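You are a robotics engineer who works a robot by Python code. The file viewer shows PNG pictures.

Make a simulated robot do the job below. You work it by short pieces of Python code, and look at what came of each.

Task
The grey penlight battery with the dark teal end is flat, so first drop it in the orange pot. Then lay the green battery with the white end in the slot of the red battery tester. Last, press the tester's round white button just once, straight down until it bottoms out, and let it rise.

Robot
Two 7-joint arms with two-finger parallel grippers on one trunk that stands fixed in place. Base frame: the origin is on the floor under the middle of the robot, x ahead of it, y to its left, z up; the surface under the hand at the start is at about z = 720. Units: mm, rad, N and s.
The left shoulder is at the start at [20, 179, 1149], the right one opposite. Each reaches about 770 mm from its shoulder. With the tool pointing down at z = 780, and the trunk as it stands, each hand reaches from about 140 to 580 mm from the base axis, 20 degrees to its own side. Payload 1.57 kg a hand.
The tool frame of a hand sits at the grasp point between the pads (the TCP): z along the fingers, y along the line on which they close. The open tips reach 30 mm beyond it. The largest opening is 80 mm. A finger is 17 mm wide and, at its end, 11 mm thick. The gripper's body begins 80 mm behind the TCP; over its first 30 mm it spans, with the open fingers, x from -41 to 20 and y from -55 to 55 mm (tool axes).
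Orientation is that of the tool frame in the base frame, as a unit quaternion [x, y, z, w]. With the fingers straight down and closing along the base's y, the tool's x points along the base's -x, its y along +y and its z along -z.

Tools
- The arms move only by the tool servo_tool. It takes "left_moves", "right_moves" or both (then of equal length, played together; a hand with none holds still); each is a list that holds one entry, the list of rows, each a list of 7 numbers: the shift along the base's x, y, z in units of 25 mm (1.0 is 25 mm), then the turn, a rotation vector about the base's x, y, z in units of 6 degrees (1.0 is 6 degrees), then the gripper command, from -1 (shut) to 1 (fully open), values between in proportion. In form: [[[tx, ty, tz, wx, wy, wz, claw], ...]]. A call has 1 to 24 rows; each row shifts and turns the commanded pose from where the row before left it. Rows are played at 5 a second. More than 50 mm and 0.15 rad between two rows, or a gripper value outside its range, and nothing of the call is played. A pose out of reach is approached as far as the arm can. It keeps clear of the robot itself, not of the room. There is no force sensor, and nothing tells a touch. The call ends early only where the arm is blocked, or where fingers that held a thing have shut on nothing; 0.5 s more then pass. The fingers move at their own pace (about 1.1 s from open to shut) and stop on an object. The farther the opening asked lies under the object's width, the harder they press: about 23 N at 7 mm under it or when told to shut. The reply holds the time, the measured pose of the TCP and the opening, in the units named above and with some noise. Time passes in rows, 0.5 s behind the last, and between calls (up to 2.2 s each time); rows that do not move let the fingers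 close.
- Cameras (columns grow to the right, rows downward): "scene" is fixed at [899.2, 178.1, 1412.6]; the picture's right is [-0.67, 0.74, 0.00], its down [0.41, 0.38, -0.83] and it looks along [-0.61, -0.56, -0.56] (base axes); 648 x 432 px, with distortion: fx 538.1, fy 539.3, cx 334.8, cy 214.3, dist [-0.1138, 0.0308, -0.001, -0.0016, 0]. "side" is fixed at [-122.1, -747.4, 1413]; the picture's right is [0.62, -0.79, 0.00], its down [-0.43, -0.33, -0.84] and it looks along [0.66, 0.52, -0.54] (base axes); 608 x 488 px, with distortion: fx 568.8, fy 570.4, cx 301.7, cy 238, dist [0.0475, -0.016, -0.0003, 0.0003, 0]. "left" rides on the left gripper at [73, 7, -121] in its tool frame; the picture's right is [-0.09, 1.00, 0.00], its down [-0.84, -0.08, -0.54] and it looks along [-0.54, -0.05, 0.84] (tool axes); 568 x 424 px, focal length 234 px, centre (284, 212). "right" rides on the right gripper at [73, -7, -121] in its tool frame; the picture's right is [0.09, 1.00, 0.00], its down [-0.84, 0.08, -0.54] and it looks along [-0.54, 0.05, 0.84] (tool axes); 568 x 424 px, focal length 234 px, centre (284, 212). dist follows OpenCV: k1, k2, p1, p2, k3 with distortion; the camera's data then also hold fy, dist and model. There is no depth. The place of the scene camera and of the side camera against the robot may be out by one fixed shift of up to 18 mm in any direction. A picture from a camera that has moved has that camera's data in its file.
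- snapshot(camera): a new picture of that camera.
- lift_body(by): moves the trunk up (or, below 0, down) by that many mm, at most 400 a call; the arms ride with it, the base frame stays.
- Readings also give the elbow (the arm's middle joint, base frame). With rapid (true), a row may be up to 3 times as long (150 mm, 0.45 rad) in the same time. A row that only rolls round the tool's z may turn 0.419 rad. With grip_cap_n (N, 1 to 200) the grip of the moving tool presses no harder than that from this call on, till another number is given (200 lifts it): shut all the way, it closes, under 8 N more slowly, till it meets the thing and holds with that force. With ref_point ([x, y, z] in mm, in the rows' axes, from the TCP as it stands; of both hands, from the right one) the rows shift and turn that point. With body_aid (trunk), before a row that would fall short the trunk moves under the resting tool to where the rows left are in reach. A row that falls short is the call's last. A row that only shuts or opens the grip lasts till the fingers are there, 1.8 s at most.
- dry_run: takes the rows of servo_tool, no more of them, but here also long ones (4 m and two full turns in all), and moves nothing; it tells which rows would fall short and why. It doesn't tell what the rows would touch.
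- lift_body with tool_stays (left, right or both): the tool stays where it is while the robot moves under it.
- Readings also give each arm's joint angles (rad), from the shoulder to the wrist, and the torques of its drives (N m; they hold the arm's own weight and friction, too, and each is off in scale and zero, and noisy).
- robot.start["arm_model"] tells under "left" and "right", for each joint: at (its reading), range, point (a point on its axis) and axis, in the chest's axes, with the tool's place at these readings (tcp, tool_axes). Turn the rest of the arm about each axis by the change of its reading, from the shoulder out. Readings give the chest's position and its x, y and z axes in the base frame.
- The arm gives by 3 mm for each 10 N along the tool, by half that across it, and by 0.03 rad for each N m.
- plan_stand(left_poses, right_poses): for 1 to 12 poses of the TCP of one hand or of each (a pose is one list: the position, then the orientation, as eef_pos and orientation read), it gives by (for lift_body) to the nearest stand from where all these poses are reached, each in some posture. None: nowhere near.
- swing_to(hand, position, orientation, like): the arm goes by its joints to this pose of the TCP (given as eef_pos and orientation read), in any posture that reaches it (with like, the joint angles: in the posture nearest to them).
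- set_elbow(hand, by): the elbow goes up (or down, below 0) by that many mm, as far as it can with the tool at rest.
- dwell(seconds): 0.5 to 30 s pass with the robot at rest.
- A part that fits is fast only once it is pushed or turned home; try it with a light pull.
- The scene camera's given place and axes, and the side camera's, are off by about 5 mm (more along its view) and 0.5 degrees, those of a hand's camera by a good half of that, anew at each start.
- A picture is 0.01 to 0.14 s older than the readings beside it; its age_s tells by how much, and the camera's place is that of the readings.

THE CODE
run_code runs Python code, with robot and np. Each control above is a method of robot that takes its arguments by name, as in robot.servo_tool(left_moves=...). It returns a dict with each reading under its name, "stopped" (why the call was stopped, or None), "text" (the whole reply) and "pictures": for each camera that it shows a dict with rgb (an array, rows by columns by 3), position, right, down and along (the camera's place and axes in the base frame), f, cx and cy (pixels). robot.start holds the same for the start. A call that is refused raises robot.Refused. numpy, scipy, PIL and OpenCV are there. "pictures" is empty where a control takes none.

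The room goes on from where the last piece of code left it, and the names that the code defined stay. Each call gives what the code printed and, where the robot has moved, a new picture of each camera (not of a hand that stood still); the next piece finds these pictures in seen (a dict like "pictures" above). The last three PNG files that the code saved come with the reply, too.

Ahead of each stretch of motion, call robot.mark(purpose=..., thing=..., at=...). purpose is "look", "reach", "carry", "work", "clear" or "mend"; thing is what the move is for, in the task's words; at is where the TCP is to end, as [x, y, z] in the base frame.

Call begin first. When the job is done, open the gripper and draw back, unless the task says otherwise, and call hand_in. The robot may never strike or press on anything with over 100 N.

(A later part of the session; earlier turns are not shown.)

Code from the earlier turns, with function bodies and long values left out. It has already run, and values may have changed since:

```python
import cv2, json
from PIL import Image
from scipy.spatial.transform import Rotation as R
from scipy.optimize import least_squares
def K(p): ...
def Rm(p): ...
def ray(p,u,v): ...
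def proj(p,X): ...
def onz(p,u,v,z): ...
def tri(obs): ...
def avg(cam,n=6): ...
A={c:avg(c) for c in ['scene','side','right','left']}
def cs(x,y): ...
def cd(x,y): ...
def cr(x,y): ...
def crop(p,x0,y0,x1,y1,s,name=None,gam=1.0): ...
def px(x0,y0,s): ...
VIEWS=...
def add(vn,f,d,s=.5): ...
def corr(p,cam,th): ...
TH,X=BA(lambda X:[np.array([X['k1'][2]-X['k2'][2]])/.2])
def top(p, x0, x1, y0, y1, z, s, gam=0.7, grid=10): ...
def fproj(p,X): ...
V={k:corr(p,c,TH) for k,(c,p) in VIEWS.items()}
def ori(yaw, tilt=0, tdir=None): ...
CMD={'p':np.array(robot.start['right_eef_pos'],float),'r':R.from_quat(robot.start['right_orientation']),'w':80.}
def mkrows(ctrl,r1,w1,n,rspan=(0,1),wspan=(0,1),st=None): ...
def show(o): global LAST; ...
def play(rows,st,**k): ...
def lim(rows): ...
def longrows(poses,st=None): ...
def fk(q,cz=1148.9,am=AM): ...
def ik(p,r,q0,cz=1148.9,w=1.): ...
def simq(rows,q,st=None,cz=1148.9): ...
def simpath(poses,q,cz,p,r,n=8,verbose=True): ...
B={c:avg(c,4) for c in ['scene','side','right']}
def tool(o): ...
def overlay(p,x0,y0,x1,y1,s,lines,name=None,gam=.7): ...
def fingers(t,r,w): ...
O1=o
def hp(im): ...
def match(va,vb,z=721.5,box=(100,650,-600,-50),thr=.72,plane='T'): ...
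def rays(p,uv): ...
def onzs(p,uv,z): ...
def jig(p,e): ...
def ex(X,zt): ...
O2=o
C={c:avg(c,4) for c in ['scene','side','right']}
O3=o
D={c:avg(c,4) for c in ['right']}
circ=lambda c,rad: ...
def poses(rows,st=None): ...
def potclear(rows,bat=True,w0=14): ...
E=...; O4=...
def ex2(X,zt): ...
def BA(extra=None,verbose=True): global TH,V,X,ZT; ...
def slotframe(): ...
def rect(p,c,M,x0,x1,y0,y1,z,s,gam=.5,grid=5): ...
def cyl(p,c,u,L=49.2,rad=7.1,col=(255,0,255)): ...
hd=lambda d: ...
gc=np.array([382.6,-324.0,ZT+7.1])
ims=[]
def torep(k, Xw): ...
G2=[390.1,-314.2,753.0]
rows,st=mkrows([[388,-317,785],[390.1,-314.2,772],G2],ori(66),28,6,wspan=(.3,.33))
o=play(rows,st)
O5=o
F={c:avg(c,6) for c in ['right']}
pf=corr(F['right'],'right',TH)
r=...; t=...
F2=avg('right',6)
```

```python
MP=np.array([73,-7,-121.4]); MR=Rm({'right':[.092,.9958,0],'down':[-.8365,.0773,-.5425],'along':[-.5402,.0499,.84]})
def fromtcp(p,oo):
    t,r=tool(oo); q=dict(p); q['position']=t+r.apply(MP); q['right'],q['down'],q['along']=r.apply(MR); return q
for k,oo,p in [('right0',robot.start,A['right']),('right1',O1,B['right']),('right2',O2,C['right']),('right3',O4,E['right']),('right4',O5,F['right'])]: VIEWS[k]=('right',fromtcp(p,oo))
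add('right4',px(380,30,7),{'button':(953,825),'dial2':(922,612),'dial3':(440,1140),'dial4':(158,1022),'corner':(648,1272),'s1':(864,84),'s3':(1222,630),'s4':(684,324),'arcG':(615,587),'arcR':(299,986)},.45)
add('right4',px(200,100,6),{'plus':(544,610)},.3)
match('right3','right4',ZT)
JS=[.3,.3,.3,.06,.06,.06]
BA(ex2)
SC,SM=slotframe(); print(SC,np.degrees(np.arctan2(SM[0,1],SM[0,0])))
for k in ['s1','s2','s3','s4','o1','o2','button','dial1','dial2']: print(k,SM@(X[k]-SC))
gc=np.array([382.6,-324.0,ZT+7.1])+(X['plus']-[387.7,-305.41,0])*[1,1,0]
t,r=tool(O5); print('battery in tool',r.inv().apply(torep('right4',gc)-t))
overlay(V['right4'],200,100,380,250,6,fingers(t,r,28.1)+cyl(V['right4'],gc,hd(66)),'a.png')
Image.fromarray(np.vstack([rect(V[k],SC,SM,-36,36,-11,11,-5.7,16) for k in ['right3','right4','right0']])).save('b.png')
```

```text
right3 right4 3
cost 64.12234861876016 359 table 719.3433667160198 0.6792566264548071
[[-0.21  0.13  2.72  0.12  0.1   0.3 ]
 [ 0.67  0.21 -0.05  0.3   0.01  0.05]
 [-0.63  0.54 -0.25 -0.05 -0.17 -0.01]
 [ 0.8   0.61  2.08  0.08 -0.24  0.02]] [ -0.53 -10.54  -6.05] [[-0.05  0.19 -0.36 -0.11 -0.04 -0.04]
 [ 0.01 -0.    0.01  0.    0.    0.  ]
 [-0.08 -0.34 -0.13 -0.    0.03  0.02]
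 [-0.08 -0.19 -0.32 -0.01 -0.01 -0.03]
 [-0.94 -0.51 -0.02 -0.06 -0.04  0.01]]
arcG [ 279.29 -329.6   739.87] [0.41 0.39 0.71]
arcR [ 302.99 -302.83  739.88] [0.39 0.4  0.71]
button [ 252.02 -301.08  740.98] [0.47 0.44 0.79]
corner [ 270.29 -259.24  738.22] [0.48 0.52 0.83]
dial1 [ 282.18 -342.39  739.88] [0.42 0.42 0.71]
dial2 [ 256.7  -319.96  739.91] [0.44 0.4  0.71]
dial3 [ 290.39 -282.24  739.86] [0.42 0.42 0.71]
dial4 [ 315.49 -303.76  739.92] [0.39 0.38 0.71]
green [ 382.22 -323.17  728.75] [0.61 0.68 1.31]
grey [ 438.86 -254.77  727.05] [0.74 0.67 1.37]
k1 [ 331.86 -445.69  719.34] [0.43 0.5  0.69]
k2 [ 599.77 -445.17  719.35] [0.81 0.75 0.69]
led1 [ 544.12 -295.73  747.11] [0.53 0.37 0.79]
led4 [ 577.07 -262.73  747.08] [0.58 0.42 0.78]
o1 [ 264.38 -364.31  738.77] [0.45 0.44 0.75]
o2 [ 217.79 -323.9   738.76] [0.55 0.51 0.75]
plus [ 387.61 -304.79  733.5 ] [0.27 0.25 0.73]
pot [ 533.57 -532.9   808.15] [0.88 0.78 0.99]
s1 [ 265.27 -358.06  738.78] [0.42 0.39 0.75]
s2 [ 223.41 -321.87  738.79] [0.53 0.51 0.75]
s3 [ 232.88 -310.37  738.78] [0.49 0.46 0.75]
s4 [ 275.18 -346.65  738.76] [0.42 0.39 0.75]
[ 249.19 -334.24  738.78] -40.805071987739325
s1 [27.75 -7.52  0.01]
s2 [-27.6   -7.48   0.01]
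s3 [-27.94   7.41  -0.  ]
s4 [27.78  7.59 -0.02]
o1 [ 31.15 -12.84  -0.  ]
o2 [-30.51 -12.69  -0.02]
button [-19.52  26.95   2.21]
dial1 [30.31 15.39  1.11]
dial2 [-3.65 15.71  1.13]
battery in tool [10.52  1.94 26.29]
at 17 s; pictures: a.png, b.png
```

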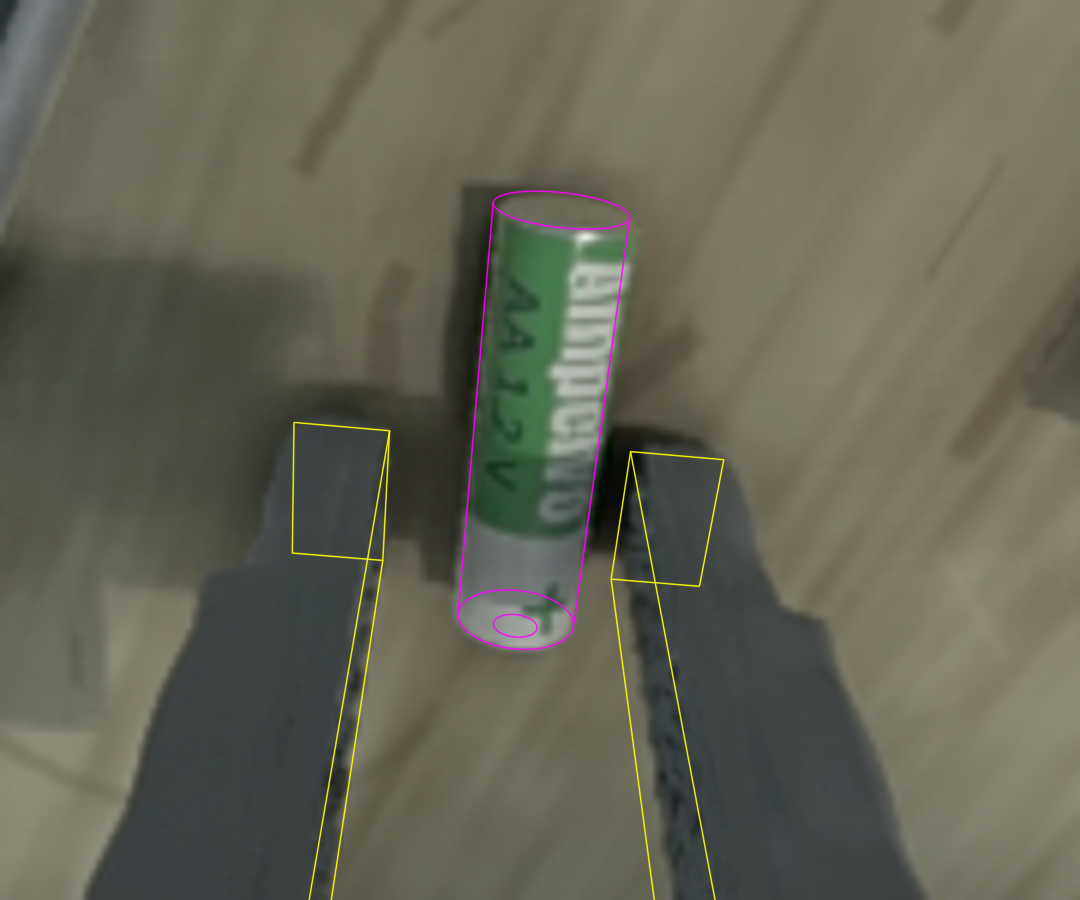

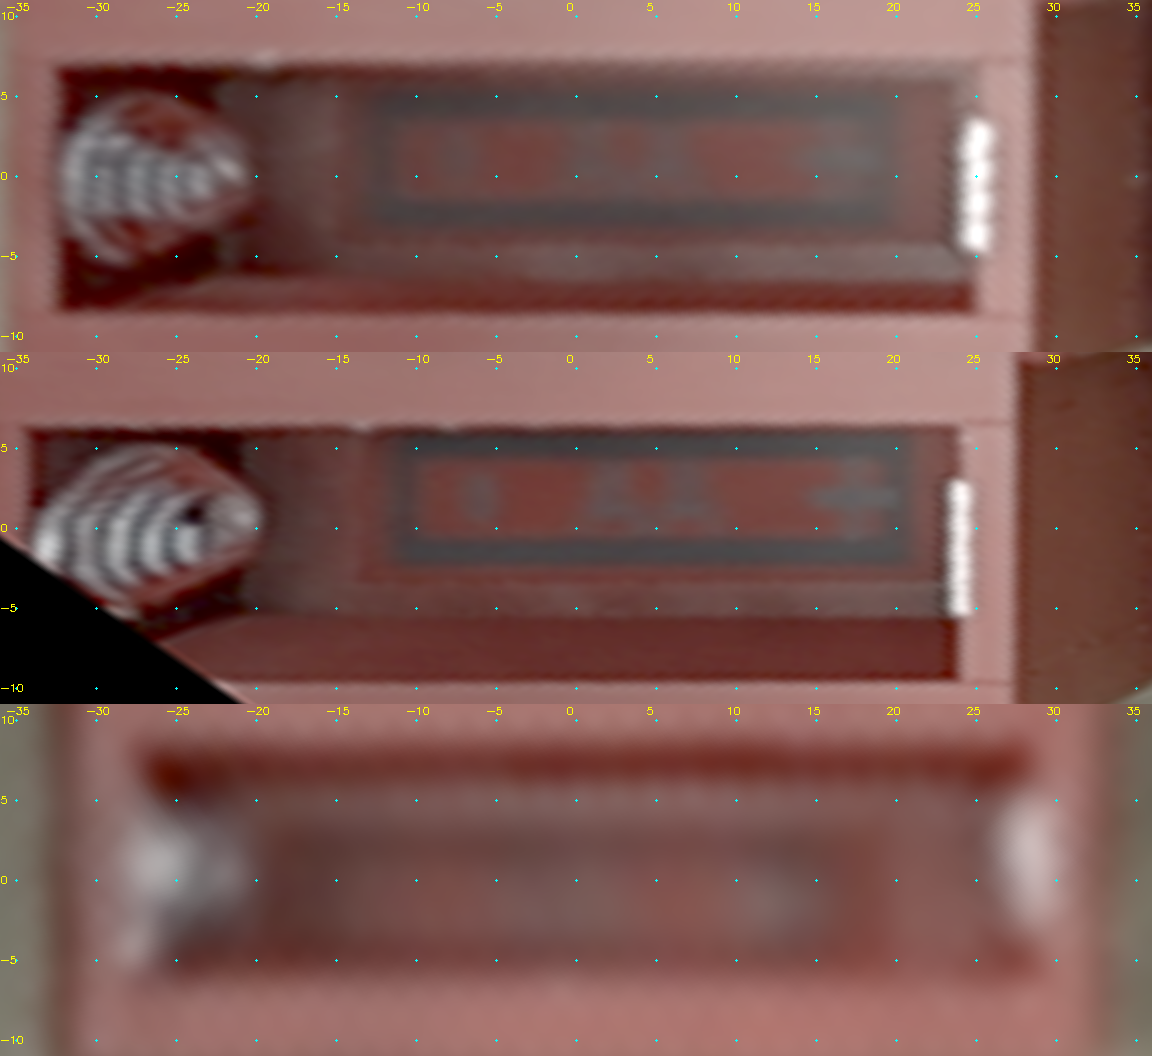

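```python
d=1.6*hd(156)
o=play([[*map(float,d/25),0,0,0,22/40-1],[0,0,0,0,0,0,-1]],{'w':0.,'p':CMD['p']+d}); O6=o
G=avg('right',6); pg=corr(fromtcp(G,o),'right',TH); t,r=tool(o)
BT=np.array([10.4,0.3,26.3])
overlay(pg,230,110,350,230,8,cyl(pg,t+r.apply(BT),r.apply([-1,0,0])),'a.png')
```

```text
stopped None t 17.9 pos [387.0, -313.5, 753.6] cmd [ 388.64 -313.55  753.  ] rot err deg [-0.06  0.1  -0.08] w 12.9
 q [0.819, 1.045, -1.178, 1.588, 1.204, -1.306, -0.634] tau [11.85, 4.91, 5.28, 1.86, -0.04, -0.13, 0.19] elbow [152.2, -419.7, 1042.5] chest [0.1, 0.1, 1150.7]
right [0. 0. 0.]
at 18 s; pictures: scene, right, side, a.png
```

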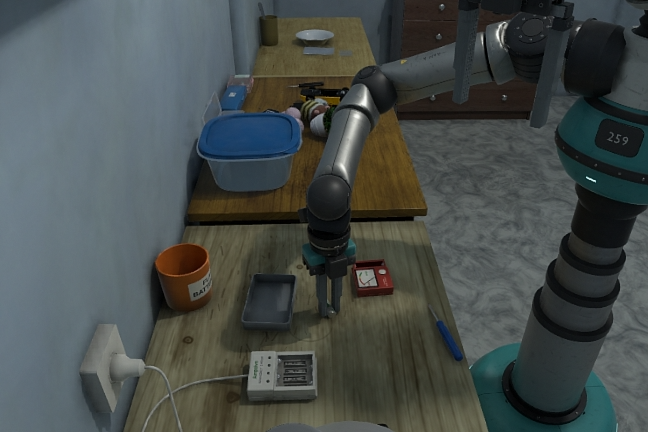

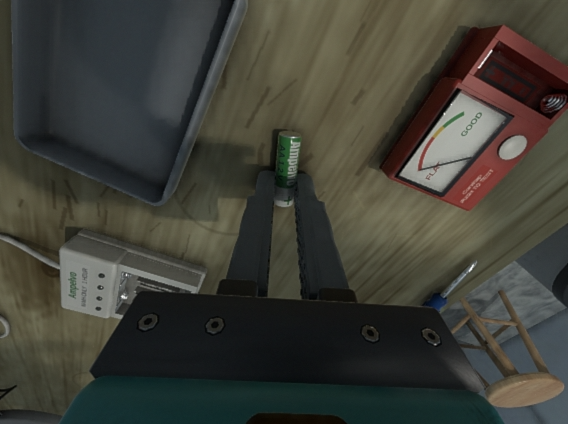

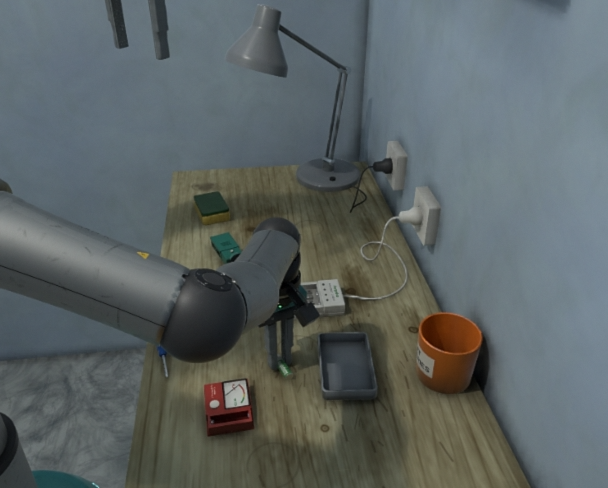

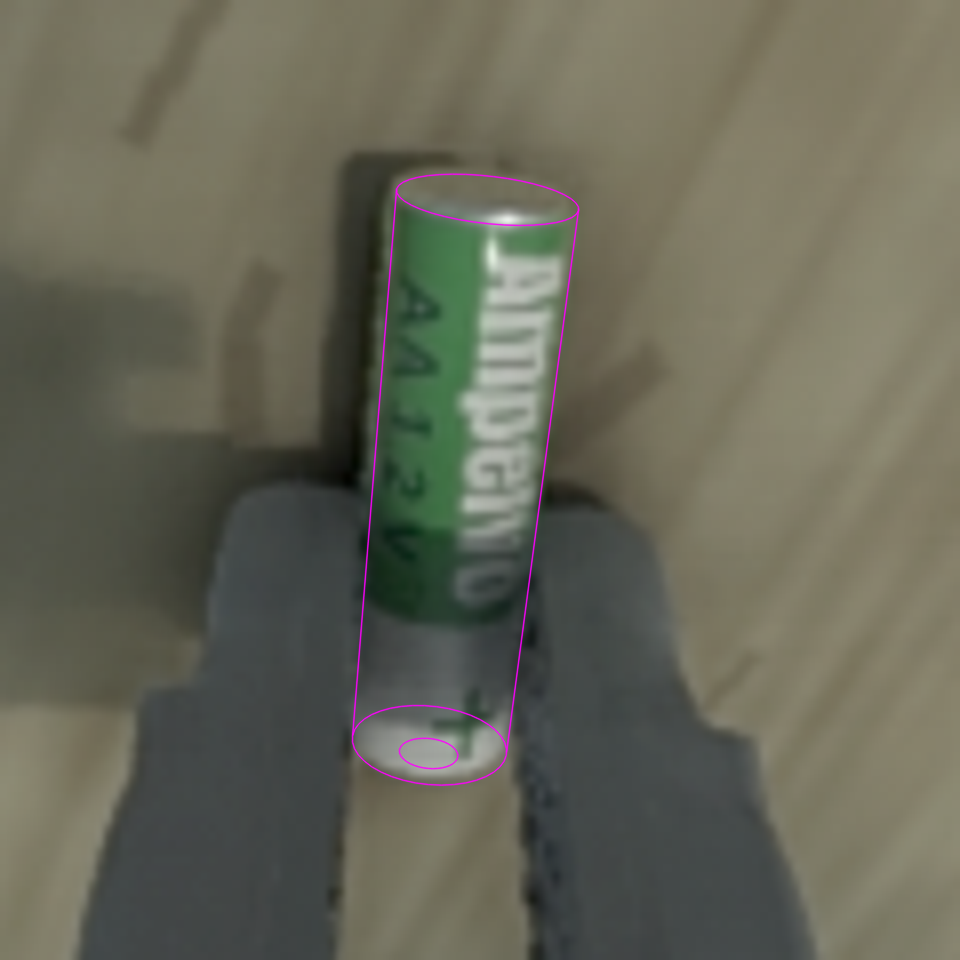

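```python
BT=np.array([10.05,0.15,27.1]); MT=BT+[24.6,0,0]
SY=np.degrees(np.arctan2(SM[0,1],SM[0,0])); rs=ori(SY,6)
H3=SC+SM.T@[-20,0,20]-rs.apply(MT); print(H3)
p0=CMD['p']
rows,st=mkrows([p0+[0,0,55],(p0+H3)/2*[1,1,0]+[10,0,815],H3+[3,-2,25],H3],rs,0,20,rspan=(.1,1))
print(lim(rows)); d=robot.dry_run(right_moves=[rows])['text']; print(d)
for p,r,w in poses(rows)[3::8]: print(p)
if 'every row' in d and lim(rows)[1]<.15:
    robot.mark(purpose='carry',thing="green battery to the slot of the red battery tester",at=(SC+SM.T@[-23.7,0,1]-rs.apply(MT)).tolist())
    o=play(rows,st); O7=o
    Hh={c:avg(c,6) for c in ['scene','side','right']}
    ph=corr(fromtcp(Hh['right'],o),'right',TH); t,r=tool(o)
    overlay(ph,230,70,410,230,7,cyl(ph,t+r.apply(BT),r.apply([-1,0,0]))+[([X[k] for k in ['s1','s2','s3','s4','s1']],(0,255,255))],'a.png')
    crop(ph,230,70,410,230,7,'b.png',.6)
```

```text
[ 257.89 -341.95  789.35]
(np.float64(13.35810148955481), np.float64(0.13868493457803732))
every row is in reach
[ 388.63 -313.55  754.05]
[ 387.99 -313.72  762.28]
[ 383.33 -314.89  777.16]
[ 369.42 -318.34  793.07]
[ 347.07 -323.73  803.63]
[ 321.48 -329.69  808.27]
[ 296.7  -335.21  808.29]
[ 275.89 -339.5   804.49]
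[ 262.24 -341.82  797.35]
[ 258.06 -342.02  790.38]
stopped None t 22.4 pos [258.8, -342.1, 789.6] cmd [ 257.89 -341.95  789.35] rot err deg [-0.27 -0.14  0.01] w 12.9
 q [0.518, 1.534, -1.112, 2.197, 1.045, -1.112, 1.513] tau [6.02, 6.54, 4.89, 1.77, -0.03, -0.13, 0.17] elbow [49.8, -468.9, 1125.4] chest [0.2, 0.1, 1150.7]
scene [0. 0. 0.]
side [0. 0. 0.]
right [0. 0. 0.]
at 22 s; pictures: scene, right, side, a.png, b.png
```

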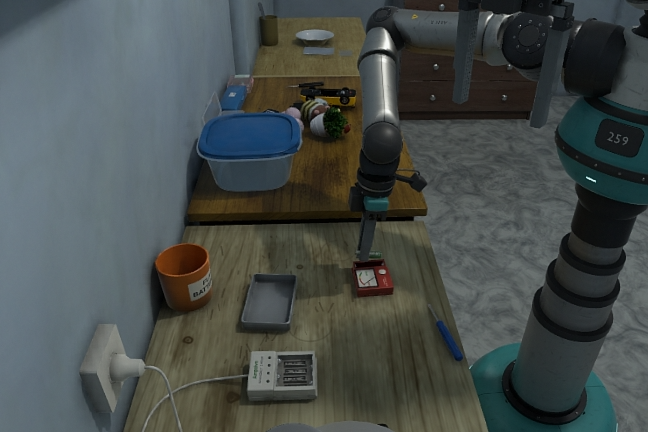

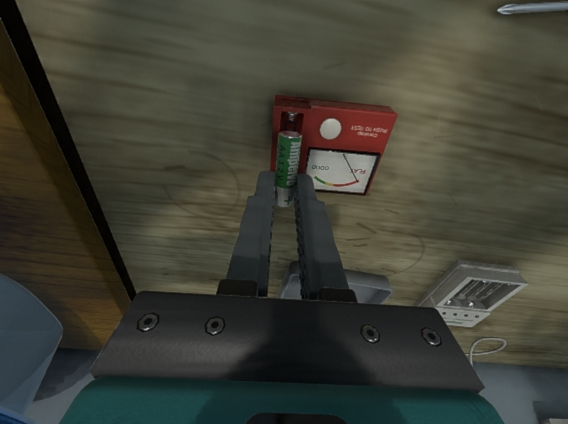

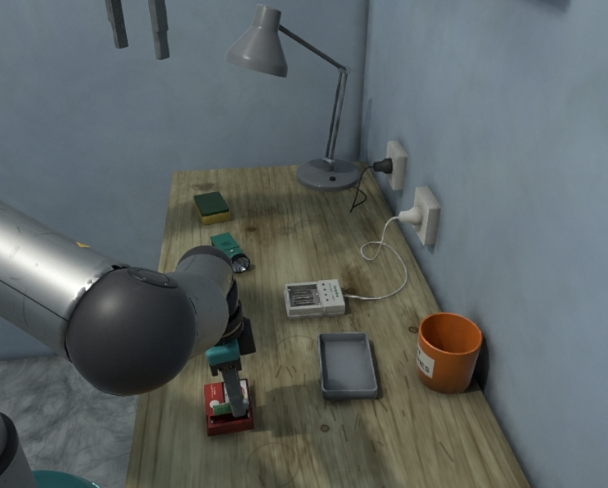

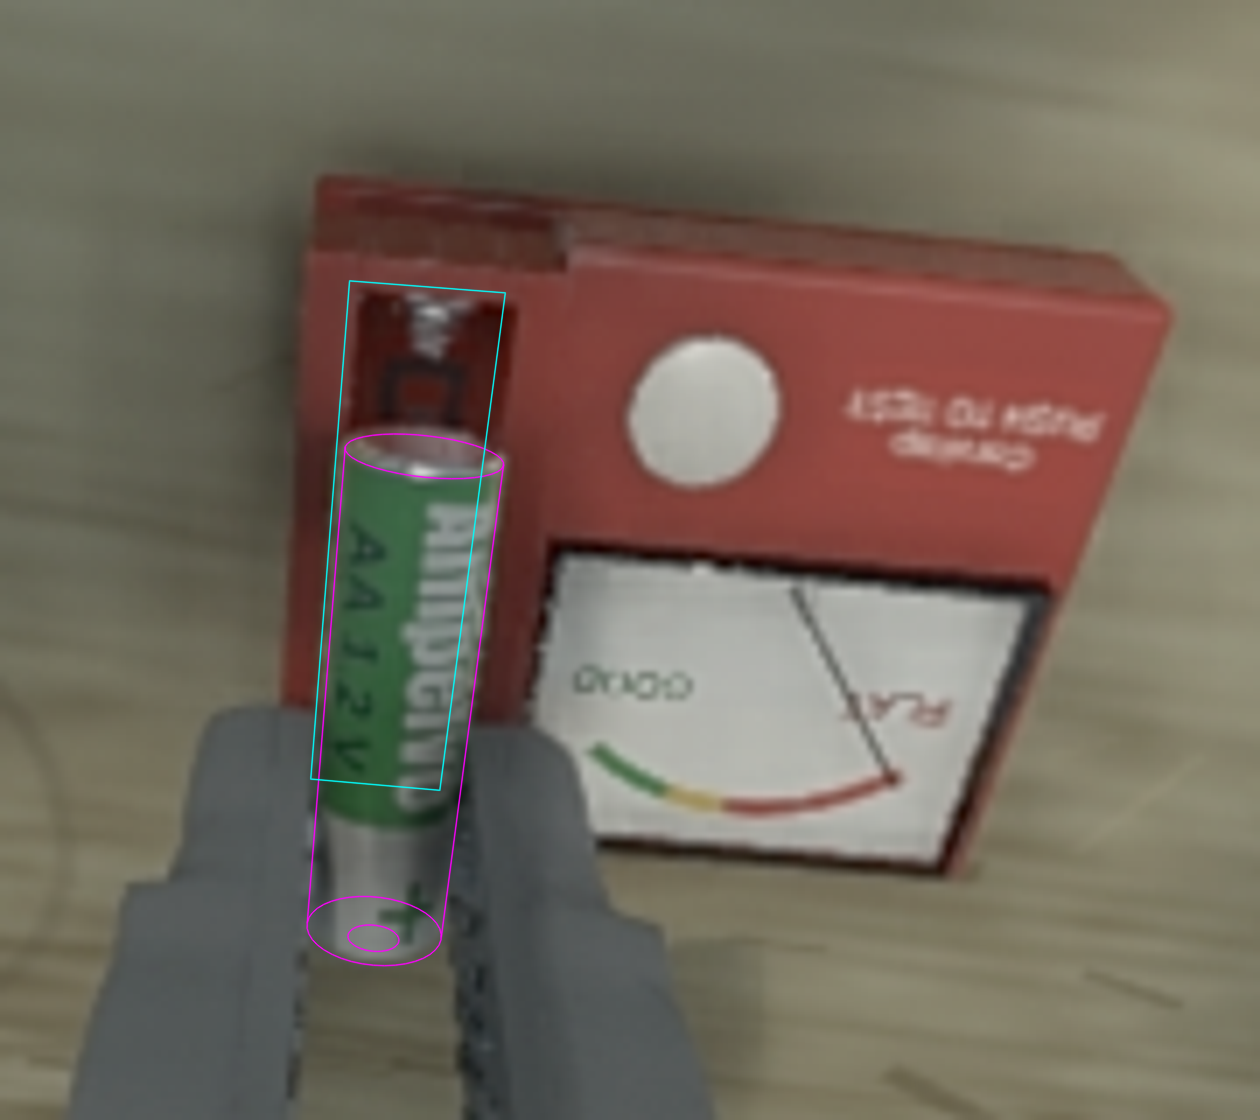

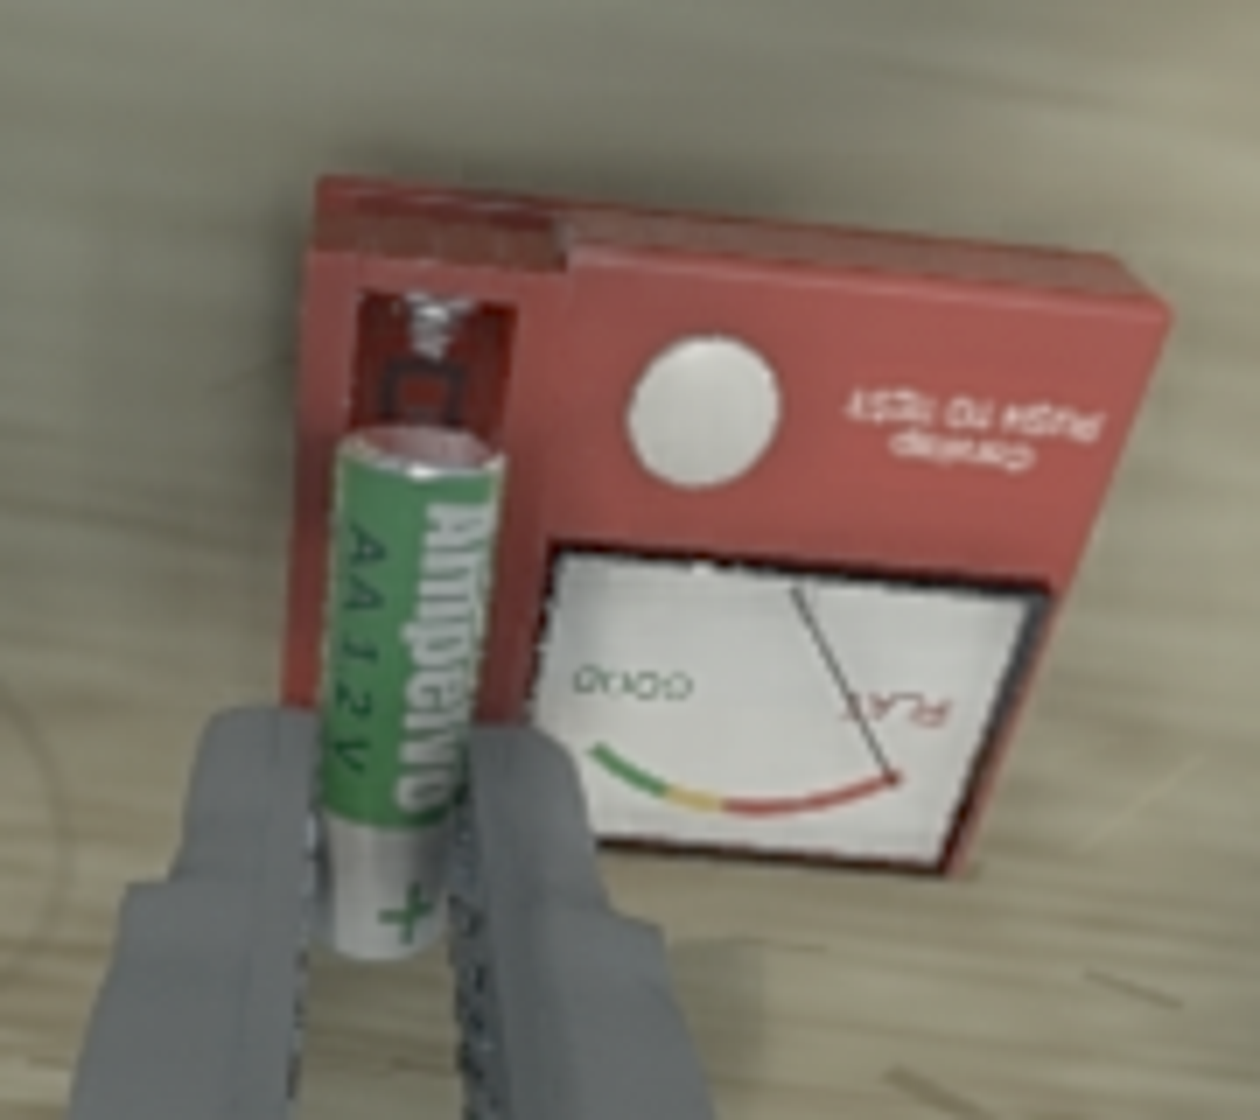

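```python
VIEWS['right5']=('right',fromtcp(Hh['right'],O7))
add('right5',px(230,70,7),{'button':(704,412),'dial2':(560,556),'dial3':(1027,598),'dial4':(938,861),'s2':(359,290),'s3':(518,303),'o2':(309,250),'arcG':(594,749),'arcR':(900,775)},.35)
for a_ in ['right0','right1','right3','side0','scene0']: match(a_,'right5',ZT)
JS=[.7,.7,.5,.1,.1,.1]
BA(ex2,False)
SC,SM=slotframe(); SY=np.degrees(np.arctan2(SM[0,1],SM[0,0])); print(SC,SY)
for k in ['s1','s2','s3','s4','o1','o2','button','dial1','dial2','dial3','dial4']: print(k,SM@(X[k]-SC))
def toworld(k,Xr):
    p0=corr(VIEWS[k][1],'right',TH); return V[k]['position']+Rm(V[k]).T@(Rm(p0)@(Xr-p0['position']))
t,r=tool(O7); ph=corr(VIEWS['right5'][1],'right',TH)
def intool(p,oo,u,v,z):
    t,r=tool(oo); a,b=ray(p,u,v); a=r.inv().apply(a-t); b=r.inv().apply(b); return a+b*(z-a[2])/b[2]
print('batt z in tool at grasp',753.6-torep('right4',np.array([382.6,-323.5,ZT+7.1]))[2])
Mt=intool(ph,O7,*px(230,70,7)(420,451),27.1); print('minus end in tool',Mt)
for n,v in {'minus':Mt,'nub':Mt-[50.2,0,0],'corner':[7.5,7,29.6]}.items(): print(n,SM@(toworld('right5',t+r.apply(v))-SC))
print('spring tip',SM@(tri([(V['right5'],*px(230,70,7)(429,350)),(V['right4'],*px(380,30,7)(1183,503)),(V['right3'],*px(350,45,8)(1002,510))])[0]-SC))
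```

```text
right0 right5 9
right1 right5 3
right3 right5 0
side0 right5 4
scene0 right5 4
cost 63.888930990644056 417 table 719.5846342716926 0.7271769295142421
[[-0.51 -0.03  3.86  0.12  0.09  0.23]
 [ 0.34 -0.04  0.7   0.33 -0.04  0.02]
 [-0.44  0.73  0.13 -0.04 -0.01 -0.04]
 [ 0.7   0.6   2.45  0.1  -0.19 -0.01]] [ -0.55 -10.47  -6.13] [[-0.    0.67 -0.48 -0.14 -0.07 -0.03]
 [ 0.02 -0.01  0.02  0.    0.    0.  ]
 [-0.2  -0.69 -0.43 -0.01  0.03  0.02]
 [-0.51 -0.74 -0.51  0.01 -0.02 -0.05]
 [-1.45 -1.05 -0.06 -0.06 -0.   -0.01]
 [-0.56 -0.59 -0.65 -0.09 -0.01 -0.1 ]]
[ 249.61 -334.4   738.94] -40.98251843850276
s1 [27.59 -7.47  0.  ]
s2 [-27.45  -7.53   0.01]
s3 [-27.75   7.44   0.01]
s4 [27.61  7.56 -0.02]
o1 [ 31.   -12.77  -0.01]
o2 [-30.49 -12.59  -0.03]
button [-19.8   26.87   1.91]
dial1 [30.02 15.31  0.82]
dial2 [-3.64 15.57  0.88]
dial3 [-3.22 65.86  0.77]
dial4 [29.98 66.23  0.87]
batt z in tool at grasp 26.79347869643368
minus end in tool [34.62 -0.38 27.1 ]
minus [-19.74  -1.06  19.2 ]
nub [30.17 -0.96 24.6 ]
corner [ 7.48  6.38 19.63]
spring tip [-21.27   0.43  -4.67]
at 22 s; pictures: none, as the robot has not moved
```

```python
TP={k:X[k].copy() for k in X}; V5=dict(V['right5'])
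d=SM.T@np.array([-1.0,0.9,-16.0]); p1=CMD['p']+d
rows,st=mkrows([p1+[0,0,8],p1],rs,0,5)
o=play(rows,st); O8=o
def locate(p,oo,ref=None,verbose=True):
    # camera pose against the tester, by aligning its top face with the reference view
    ref=ref or V5
    p0=corr(fromtcp(p,oo),'right',TH)
    Q=[]
    for x0,x1,y0,y1,z in [(-7,32,26,70,.85),(-29,-11,18,36,1.9),(-35,-11,38,72,0),(-34,-26.5,-16,16,0)]:
        xx,yy=np.meshgrid(np.arange(x0,x1,.6),np.arange(y0,y1,.6)); Q.append(SC+np.c_[xx.ravel(),yy.ravel(),np.full(xx.size,z)]@SM)
    Q=np.vstack(Q)
    from scipy.ndimage import map_coordinates
    def f(im):
        g=np.log(im[...,:2].astype(np.float32).mean(-1)+8); return cv2.GaussianBlur(g,(0,0),1.)-cv2.GaussianBlur(g,(0,0),3)
    sm=lambda g,p:map_coordinates(g,fproj(p,Q)[:,::-1].T,order=1)
    a=sm(f(ref['rgb']).astype(float),ref); g=f(p['rgb']).astype(float)
    e0=np.array([-.56,-.59,-.65,-.09,-.01,-.1])
    s=least_squares(lambda e:np.r_[(sm(g,jig(p0,e))-a)/.25,(e-e0)/[1,1,.4,.08,.08,.1]],e0,loss='soft_l1',f_scale=.4,x_scale=[1,1,1,.3,.3,.3])
    pw=jig(p0,s.x)
    if verbose: print('jig',s.x,'cost',s.cost)
    t,r=tool(oo)
    return pw,p0,lambda v:SM@(pw['position']+Rm(pw).T@(Rm(p0)@(t+r.apply(v)-p0['position']))-SC)
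I=avg('right',6); pw,p0,ts=locate(I,o)
for n,v in {'minus':Mt,'nub':Mt-[50.2,0,0],'corner':[7.5,7,29.6]}.items(): print(n,ts(v))
t,r=tool(o)
Image.fromarray(np.hstack([overlay(p0,250,90,350,220,7,cyl(p0,t+r.apply(Mt-[24.6,0,0]),r.apply([-1,0,0]))),overlay(pw,250,90,350,220,7,[([TP[k] for k in ['s1','s2','s3','s4','s1']],(0,255,255))])])).save('a.png')
Image.fromarray(np.hstack([np.array(crop(avg('side'),195,370,267,442,10,None,.55)),np.array(crop(avg('scene'),336,233,408,305,10,None,.55))])).save('b.png')
```

```text
stopped None t 23.8 pos [256.9, -339.7, 774.2] cmd [ 257.72 -340.61  773.35] rot err deg [-0.16 -0.18  0.02] w 12.9
 q [0.494, 1.501, -1.131, 2.168, 1.004, -1.089, 1.525] tau [5.14, 6.49, 4.51, 1.86, -0.16, -0.01, 0.2] elbow [54.3, -468.9, 1116.7] chest [0.1, 0.1, 1150.7]
right [0. 0. 0.]
jig [-0.06 -1.56 -0.7  -0.08 -0.04 -0.04] cost 69.66377033523973
minus [-21.72  -0.82   3.79]
nub [28.19 -0.66  9.17]
corner [5.49 6.65 4.22]
side [0. 0. 0.]
scene [0. 0. 0.]
at 24 s; pictures: scene, right, side, a.png, b.png
```

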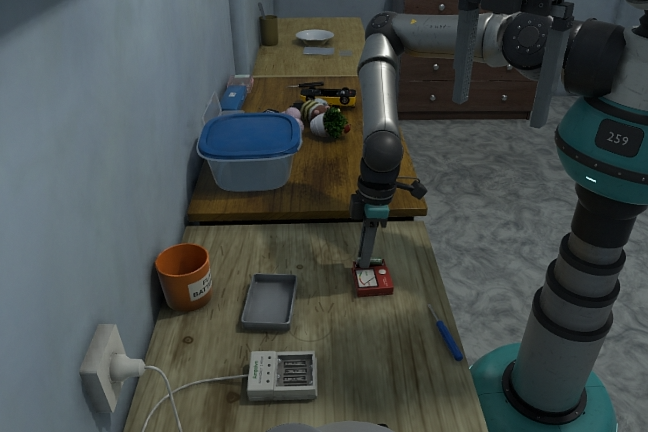

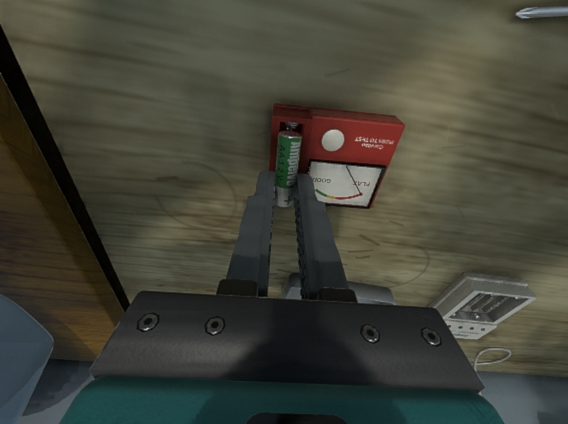

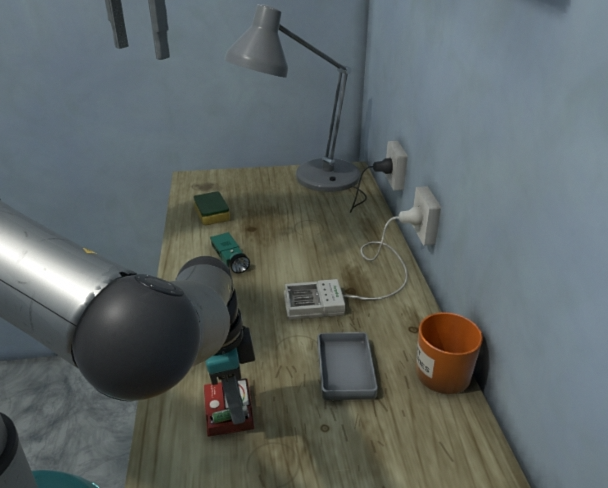

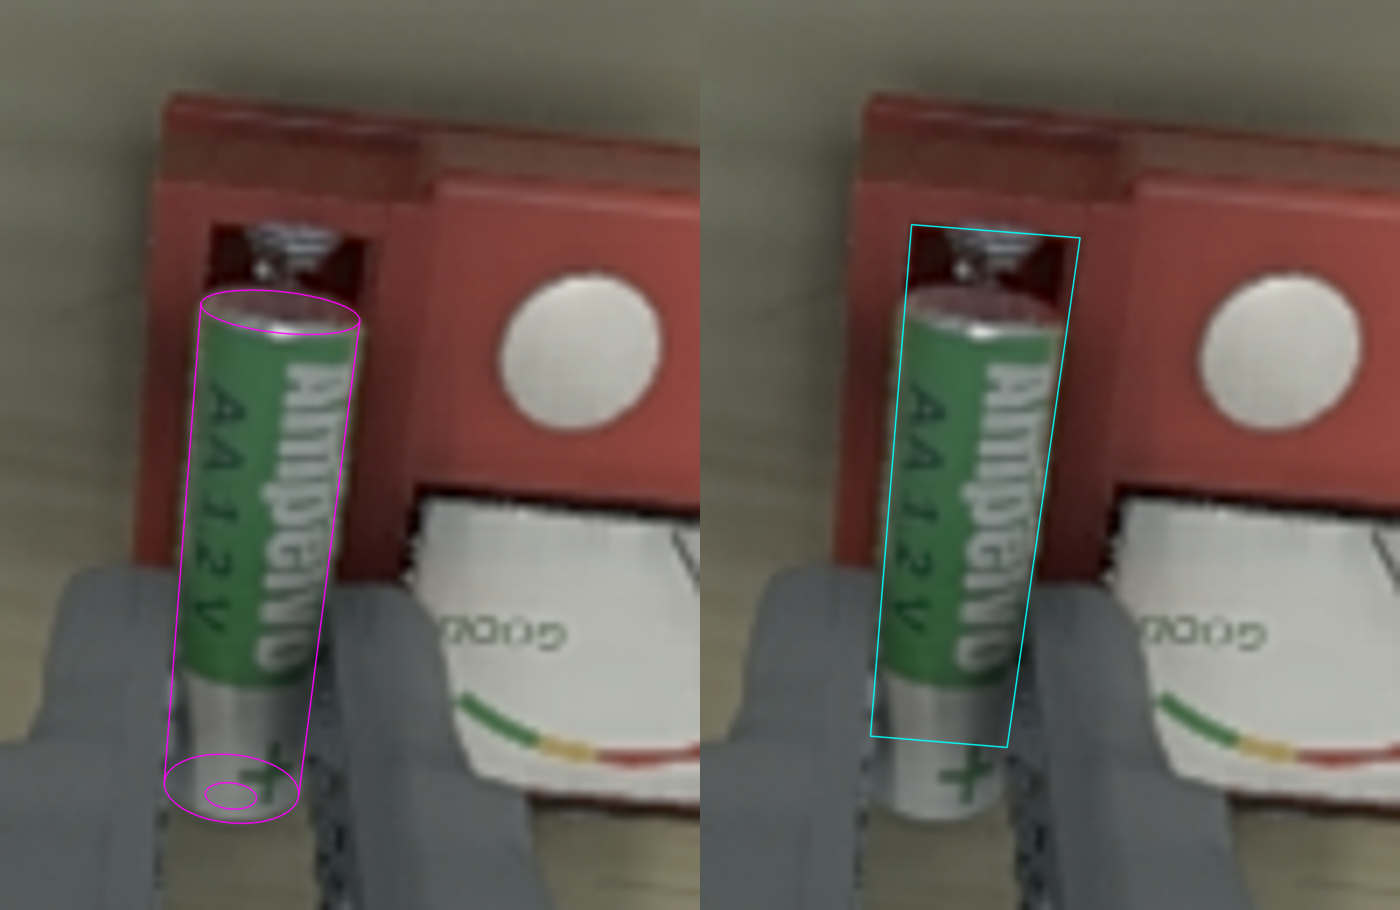

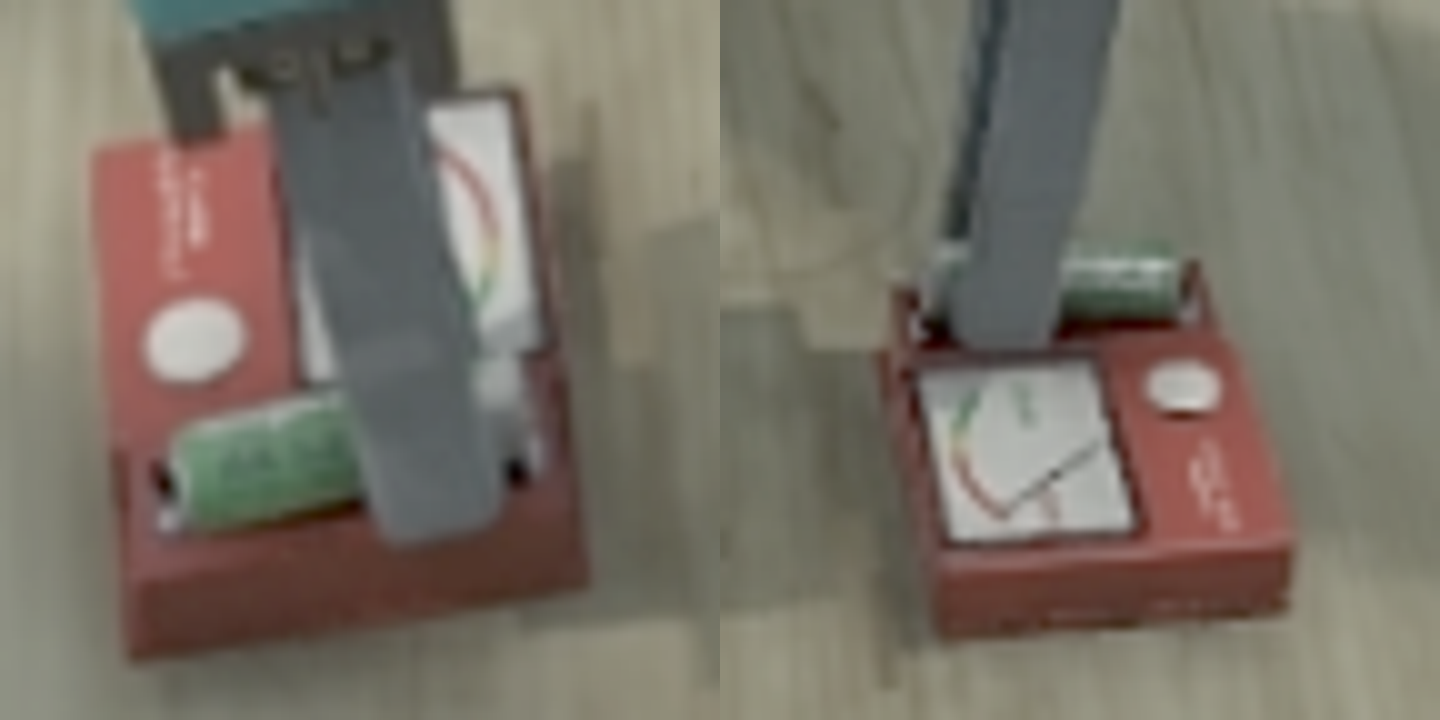

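```python
def small(ds,w=None,**k):
    w=CMD['w'] if w is None else w
    D=[SM.T@np.array(d,float) for d in ds]
    return play([[*map(float,d/25),0,0,0,w/40-1] for d in D],{'p':CMD['p']+np.sum(D,0),'w':w},**k)
def look(o):
    global pw,p0,ts,I
    I=avg('right',6); pw,p0,ts=locate(I,o)
    for n,v in {'minus':Mt,'nub':Mt-[50.2,0,0],'corner':[7.5,7,29.6],'tipmid':[0,0,29.6]}.items(): print(n,ts(v))
    t,r=tool(o)
    Image.fromarray(np.hstack([overlay(p0,250,90,350,220,7,cyl(p0,t+r.apply(Mt-[24.6,0,0]),r.apply([-1,0,0]))),overlay(pw,250,90,350,220,7,[([TP[k] for k in ['s1','s2','s3','s4','s1']],(0,255,255))])])).save('a.png')
    Image.fromarray(np.hstack([np.array(crop(avg('side'),195,370,267,442,10,None,.55)),np.array(crop(avg('scene'),336,233,408,305,10,None,.55))])).save('b.png')
I8=I
o=small([[0,.5,-1.7],[-.7,.1,-1.0],[-1.1,0,-.1]]); O9=o
look(o)
Image.fromarray(np.hstack([np.array(crop(p,270,112,312,150,16,None,.55)) for p in (I8,I)])).save('c.png')
```

```text
stopped None t 24.5 pos [256.7, -340.8, 773.2] cmd [ 256.76 -338.98  770.55] rot err deg [-0.14 -0.43  0.13] w 12.9
 q [0.492, 1.499, -1.131, 2.166, 0.998, -1.086, 1.527] tau [3.3, 6.18, 3.36, 2.75, 0.07, 0.09, 0.21] elbow [50.1, -468.4, 1115.9] chest [-0.2, 0.2, 1150.8]
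right [0. 0. 0.]
jig [ 0.27 -0.47 -0.95 -0.09 -0.01 -0.1 ] cost 78.72251976607336
minus [-21.55  -0.73   2.43]
nub [28.34 -0.55  7.96]
corner [5.65 6.76 2.96]
tipmid [13.13 -0.21  3.76]
side [0. 0. 0.]
scene [0. 0. 0.]
at 25 s; pictures: scene, side, a.png, b.png, c.png
```

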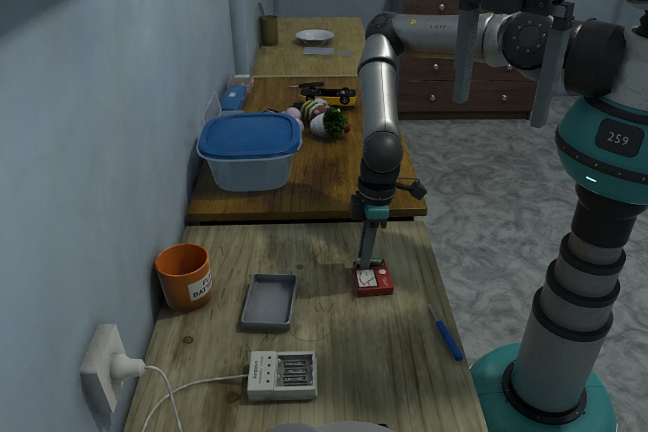

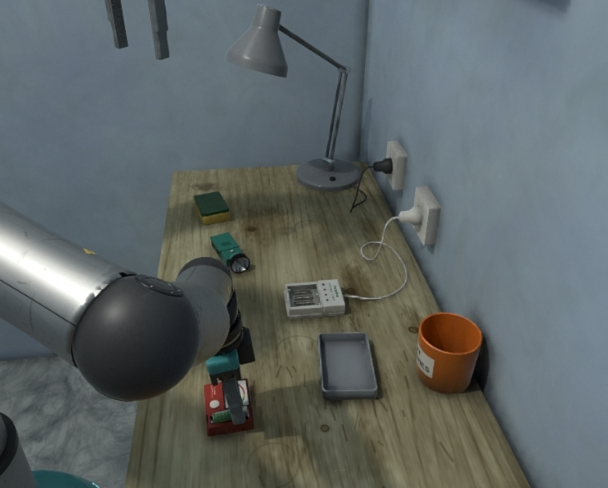

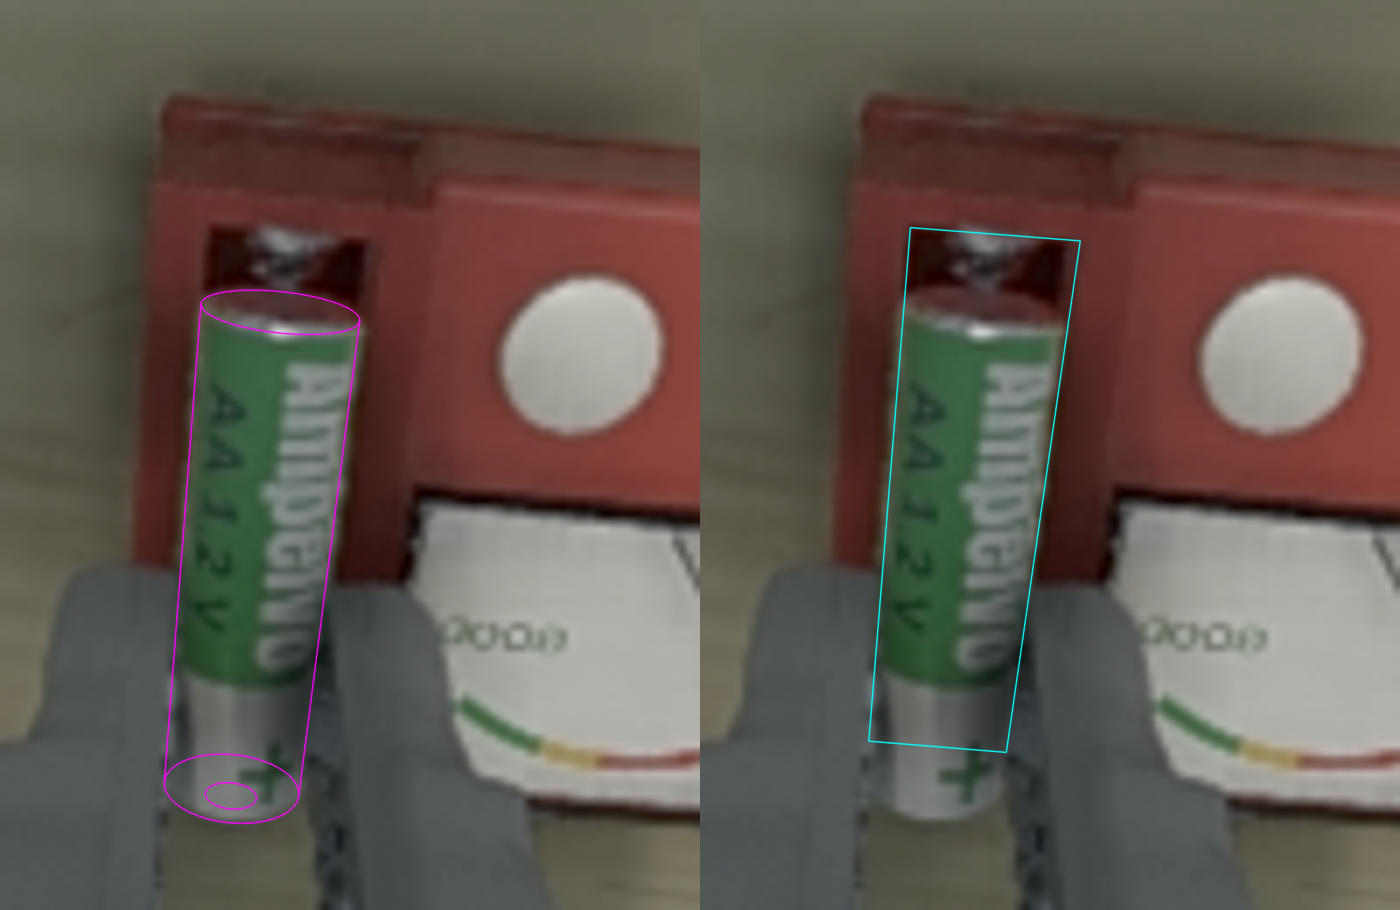

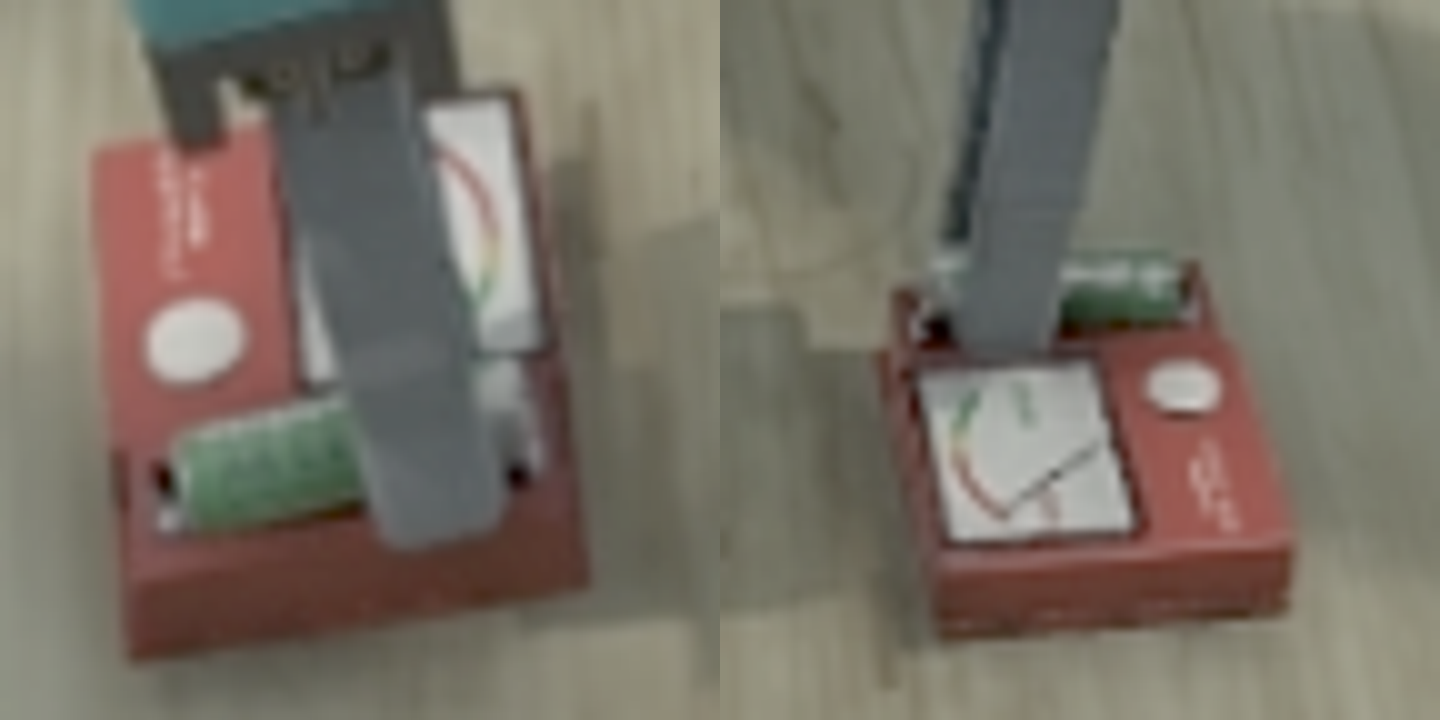

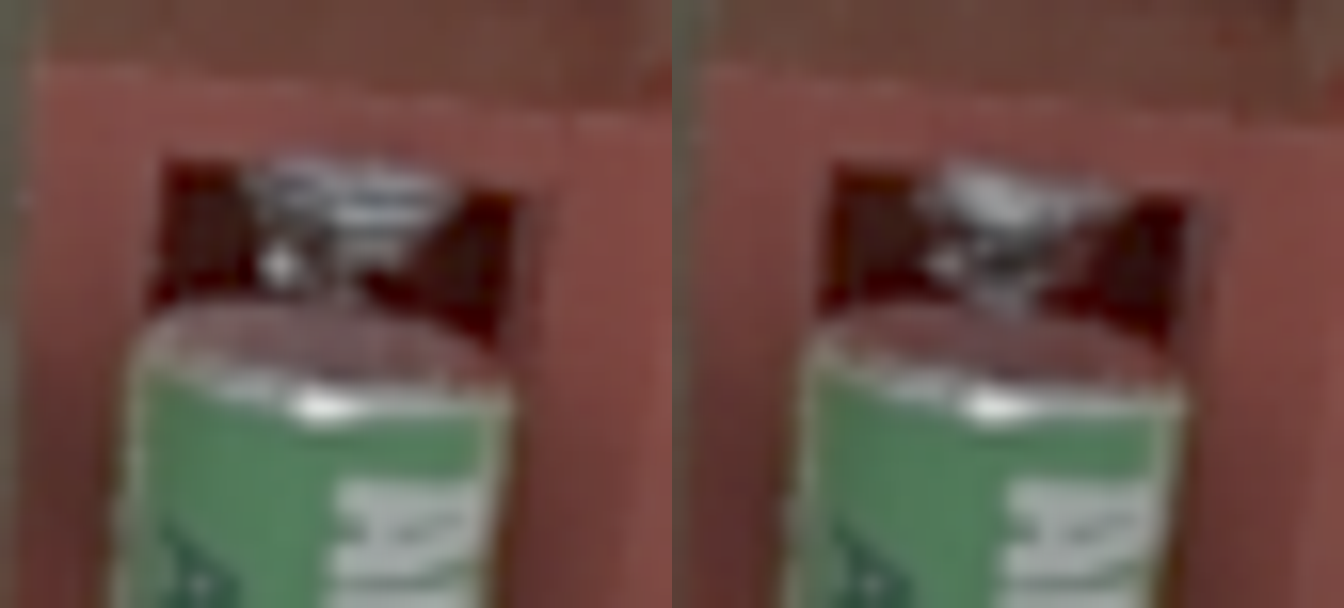

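```python
def jac(q,v=(0,0,29.6)):
    a,b,_=fk(q); a=a+b.apply(v); J=[]
    for i in range(7):
        qq=np.array(q,float); qq[i]+=1e-5; c,d,_=fk(qq); J.append(np.r_[(c+d.apply(v)-a)/1e-2,(d*b.inv()).as_rotvec()/1e-5])
    return np.array(J)
def force(o,oref):
    J=jac(o['right_joint angles']); dt=np.array(o['right_joint torques'])-np.array(oref['right_joint torques']); W=1/np.array([.4,.4,.3,.3,.1,.1,.05])
    Ff=np.linalg.lstsq(J[:,:3]*W[:,None],-dt*W,rcond=None)[0]; return SM@Ff,dt+J[:,:3]@Ff
print(force(O9,O8))
def sray(p,u,v):
    a,b=ray(p,u,v); return SM@(a-SC),SM@b
def edge(o1,o2,ax):
    (a,b),(c,d)=sray(*o1),sray(*o2); i=[1,2] if ax==0 else [0,2]
    s=np.linalg.solve(np.c_[b[i],-d[i]],c[i]-a[i]); return a+b*s[0]
print('slot-side glass edge',edge((V['right5'],*px(230,70,7)(548,605)),(V['right4'],*px(380,30,7)(865,566)),0))
print('button-side glass edge',edge((V['right5'],*px(230,70,7)(700,568)),(V['right4'],*px(380,30,7)(965,609)),1))
print('needle',SM@(tri([(V['right5'],*px(230,70,7)(795,590)),(V['right4'],*px(380,30,7)(668,898))])[0]-SC))
print('plate top',[SM@(onz(V[k],*f,SC[2])-SC) for k,f in [('right4',px(380,30,7)(768,210)),('right3',px(350,45,8)(601,281))]])
S9={c:avg(c,8) for c in ['scene','side']}
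def wl(lines): return [([SC+SM.T@ts(v) for v in L],c) for L,c in lines]
ims=[]
for c,bx in [('side',(200,385,260,435)),('scene',(342,243,402,293))]:
    p=corr(S9[c],c,TH); m=SC+SM.T@ts(Mt); n=SC+SM.T@ts(Mt-[49.2,0,0])
    ims.append(overlay(p,*bx,14,wl(fingers(np.zeros(3),R.identity(),14.2))+cyl(p,(m+n)/2,n-m)+[([TP[k] for k in ['s1','s2','s3','s4','s1']],(0,255,255))],None,.55))
Image.fromarray(np.hstack(ims)).save('a.png')
```

```text
(array([ 1.44, -0.23,  2.9 ]), array([-0.76,  0.56, -0.1 ,  0.61, -0.14,  0.06,  0.01]))
slot-side glass edge [ 1.66 14.99  2.18]
button-side glass edge [-4.52 29.75  3.43]
needle [-2.55 40.43  2.2 ]
plate top [array([27.79,  0.25,  0.  ]), array([27.78,  0.22,  0.  ])]
scene [0. 0. 0.]
side [0. 0. 0.]
at 25 s; pictures: a.png
```

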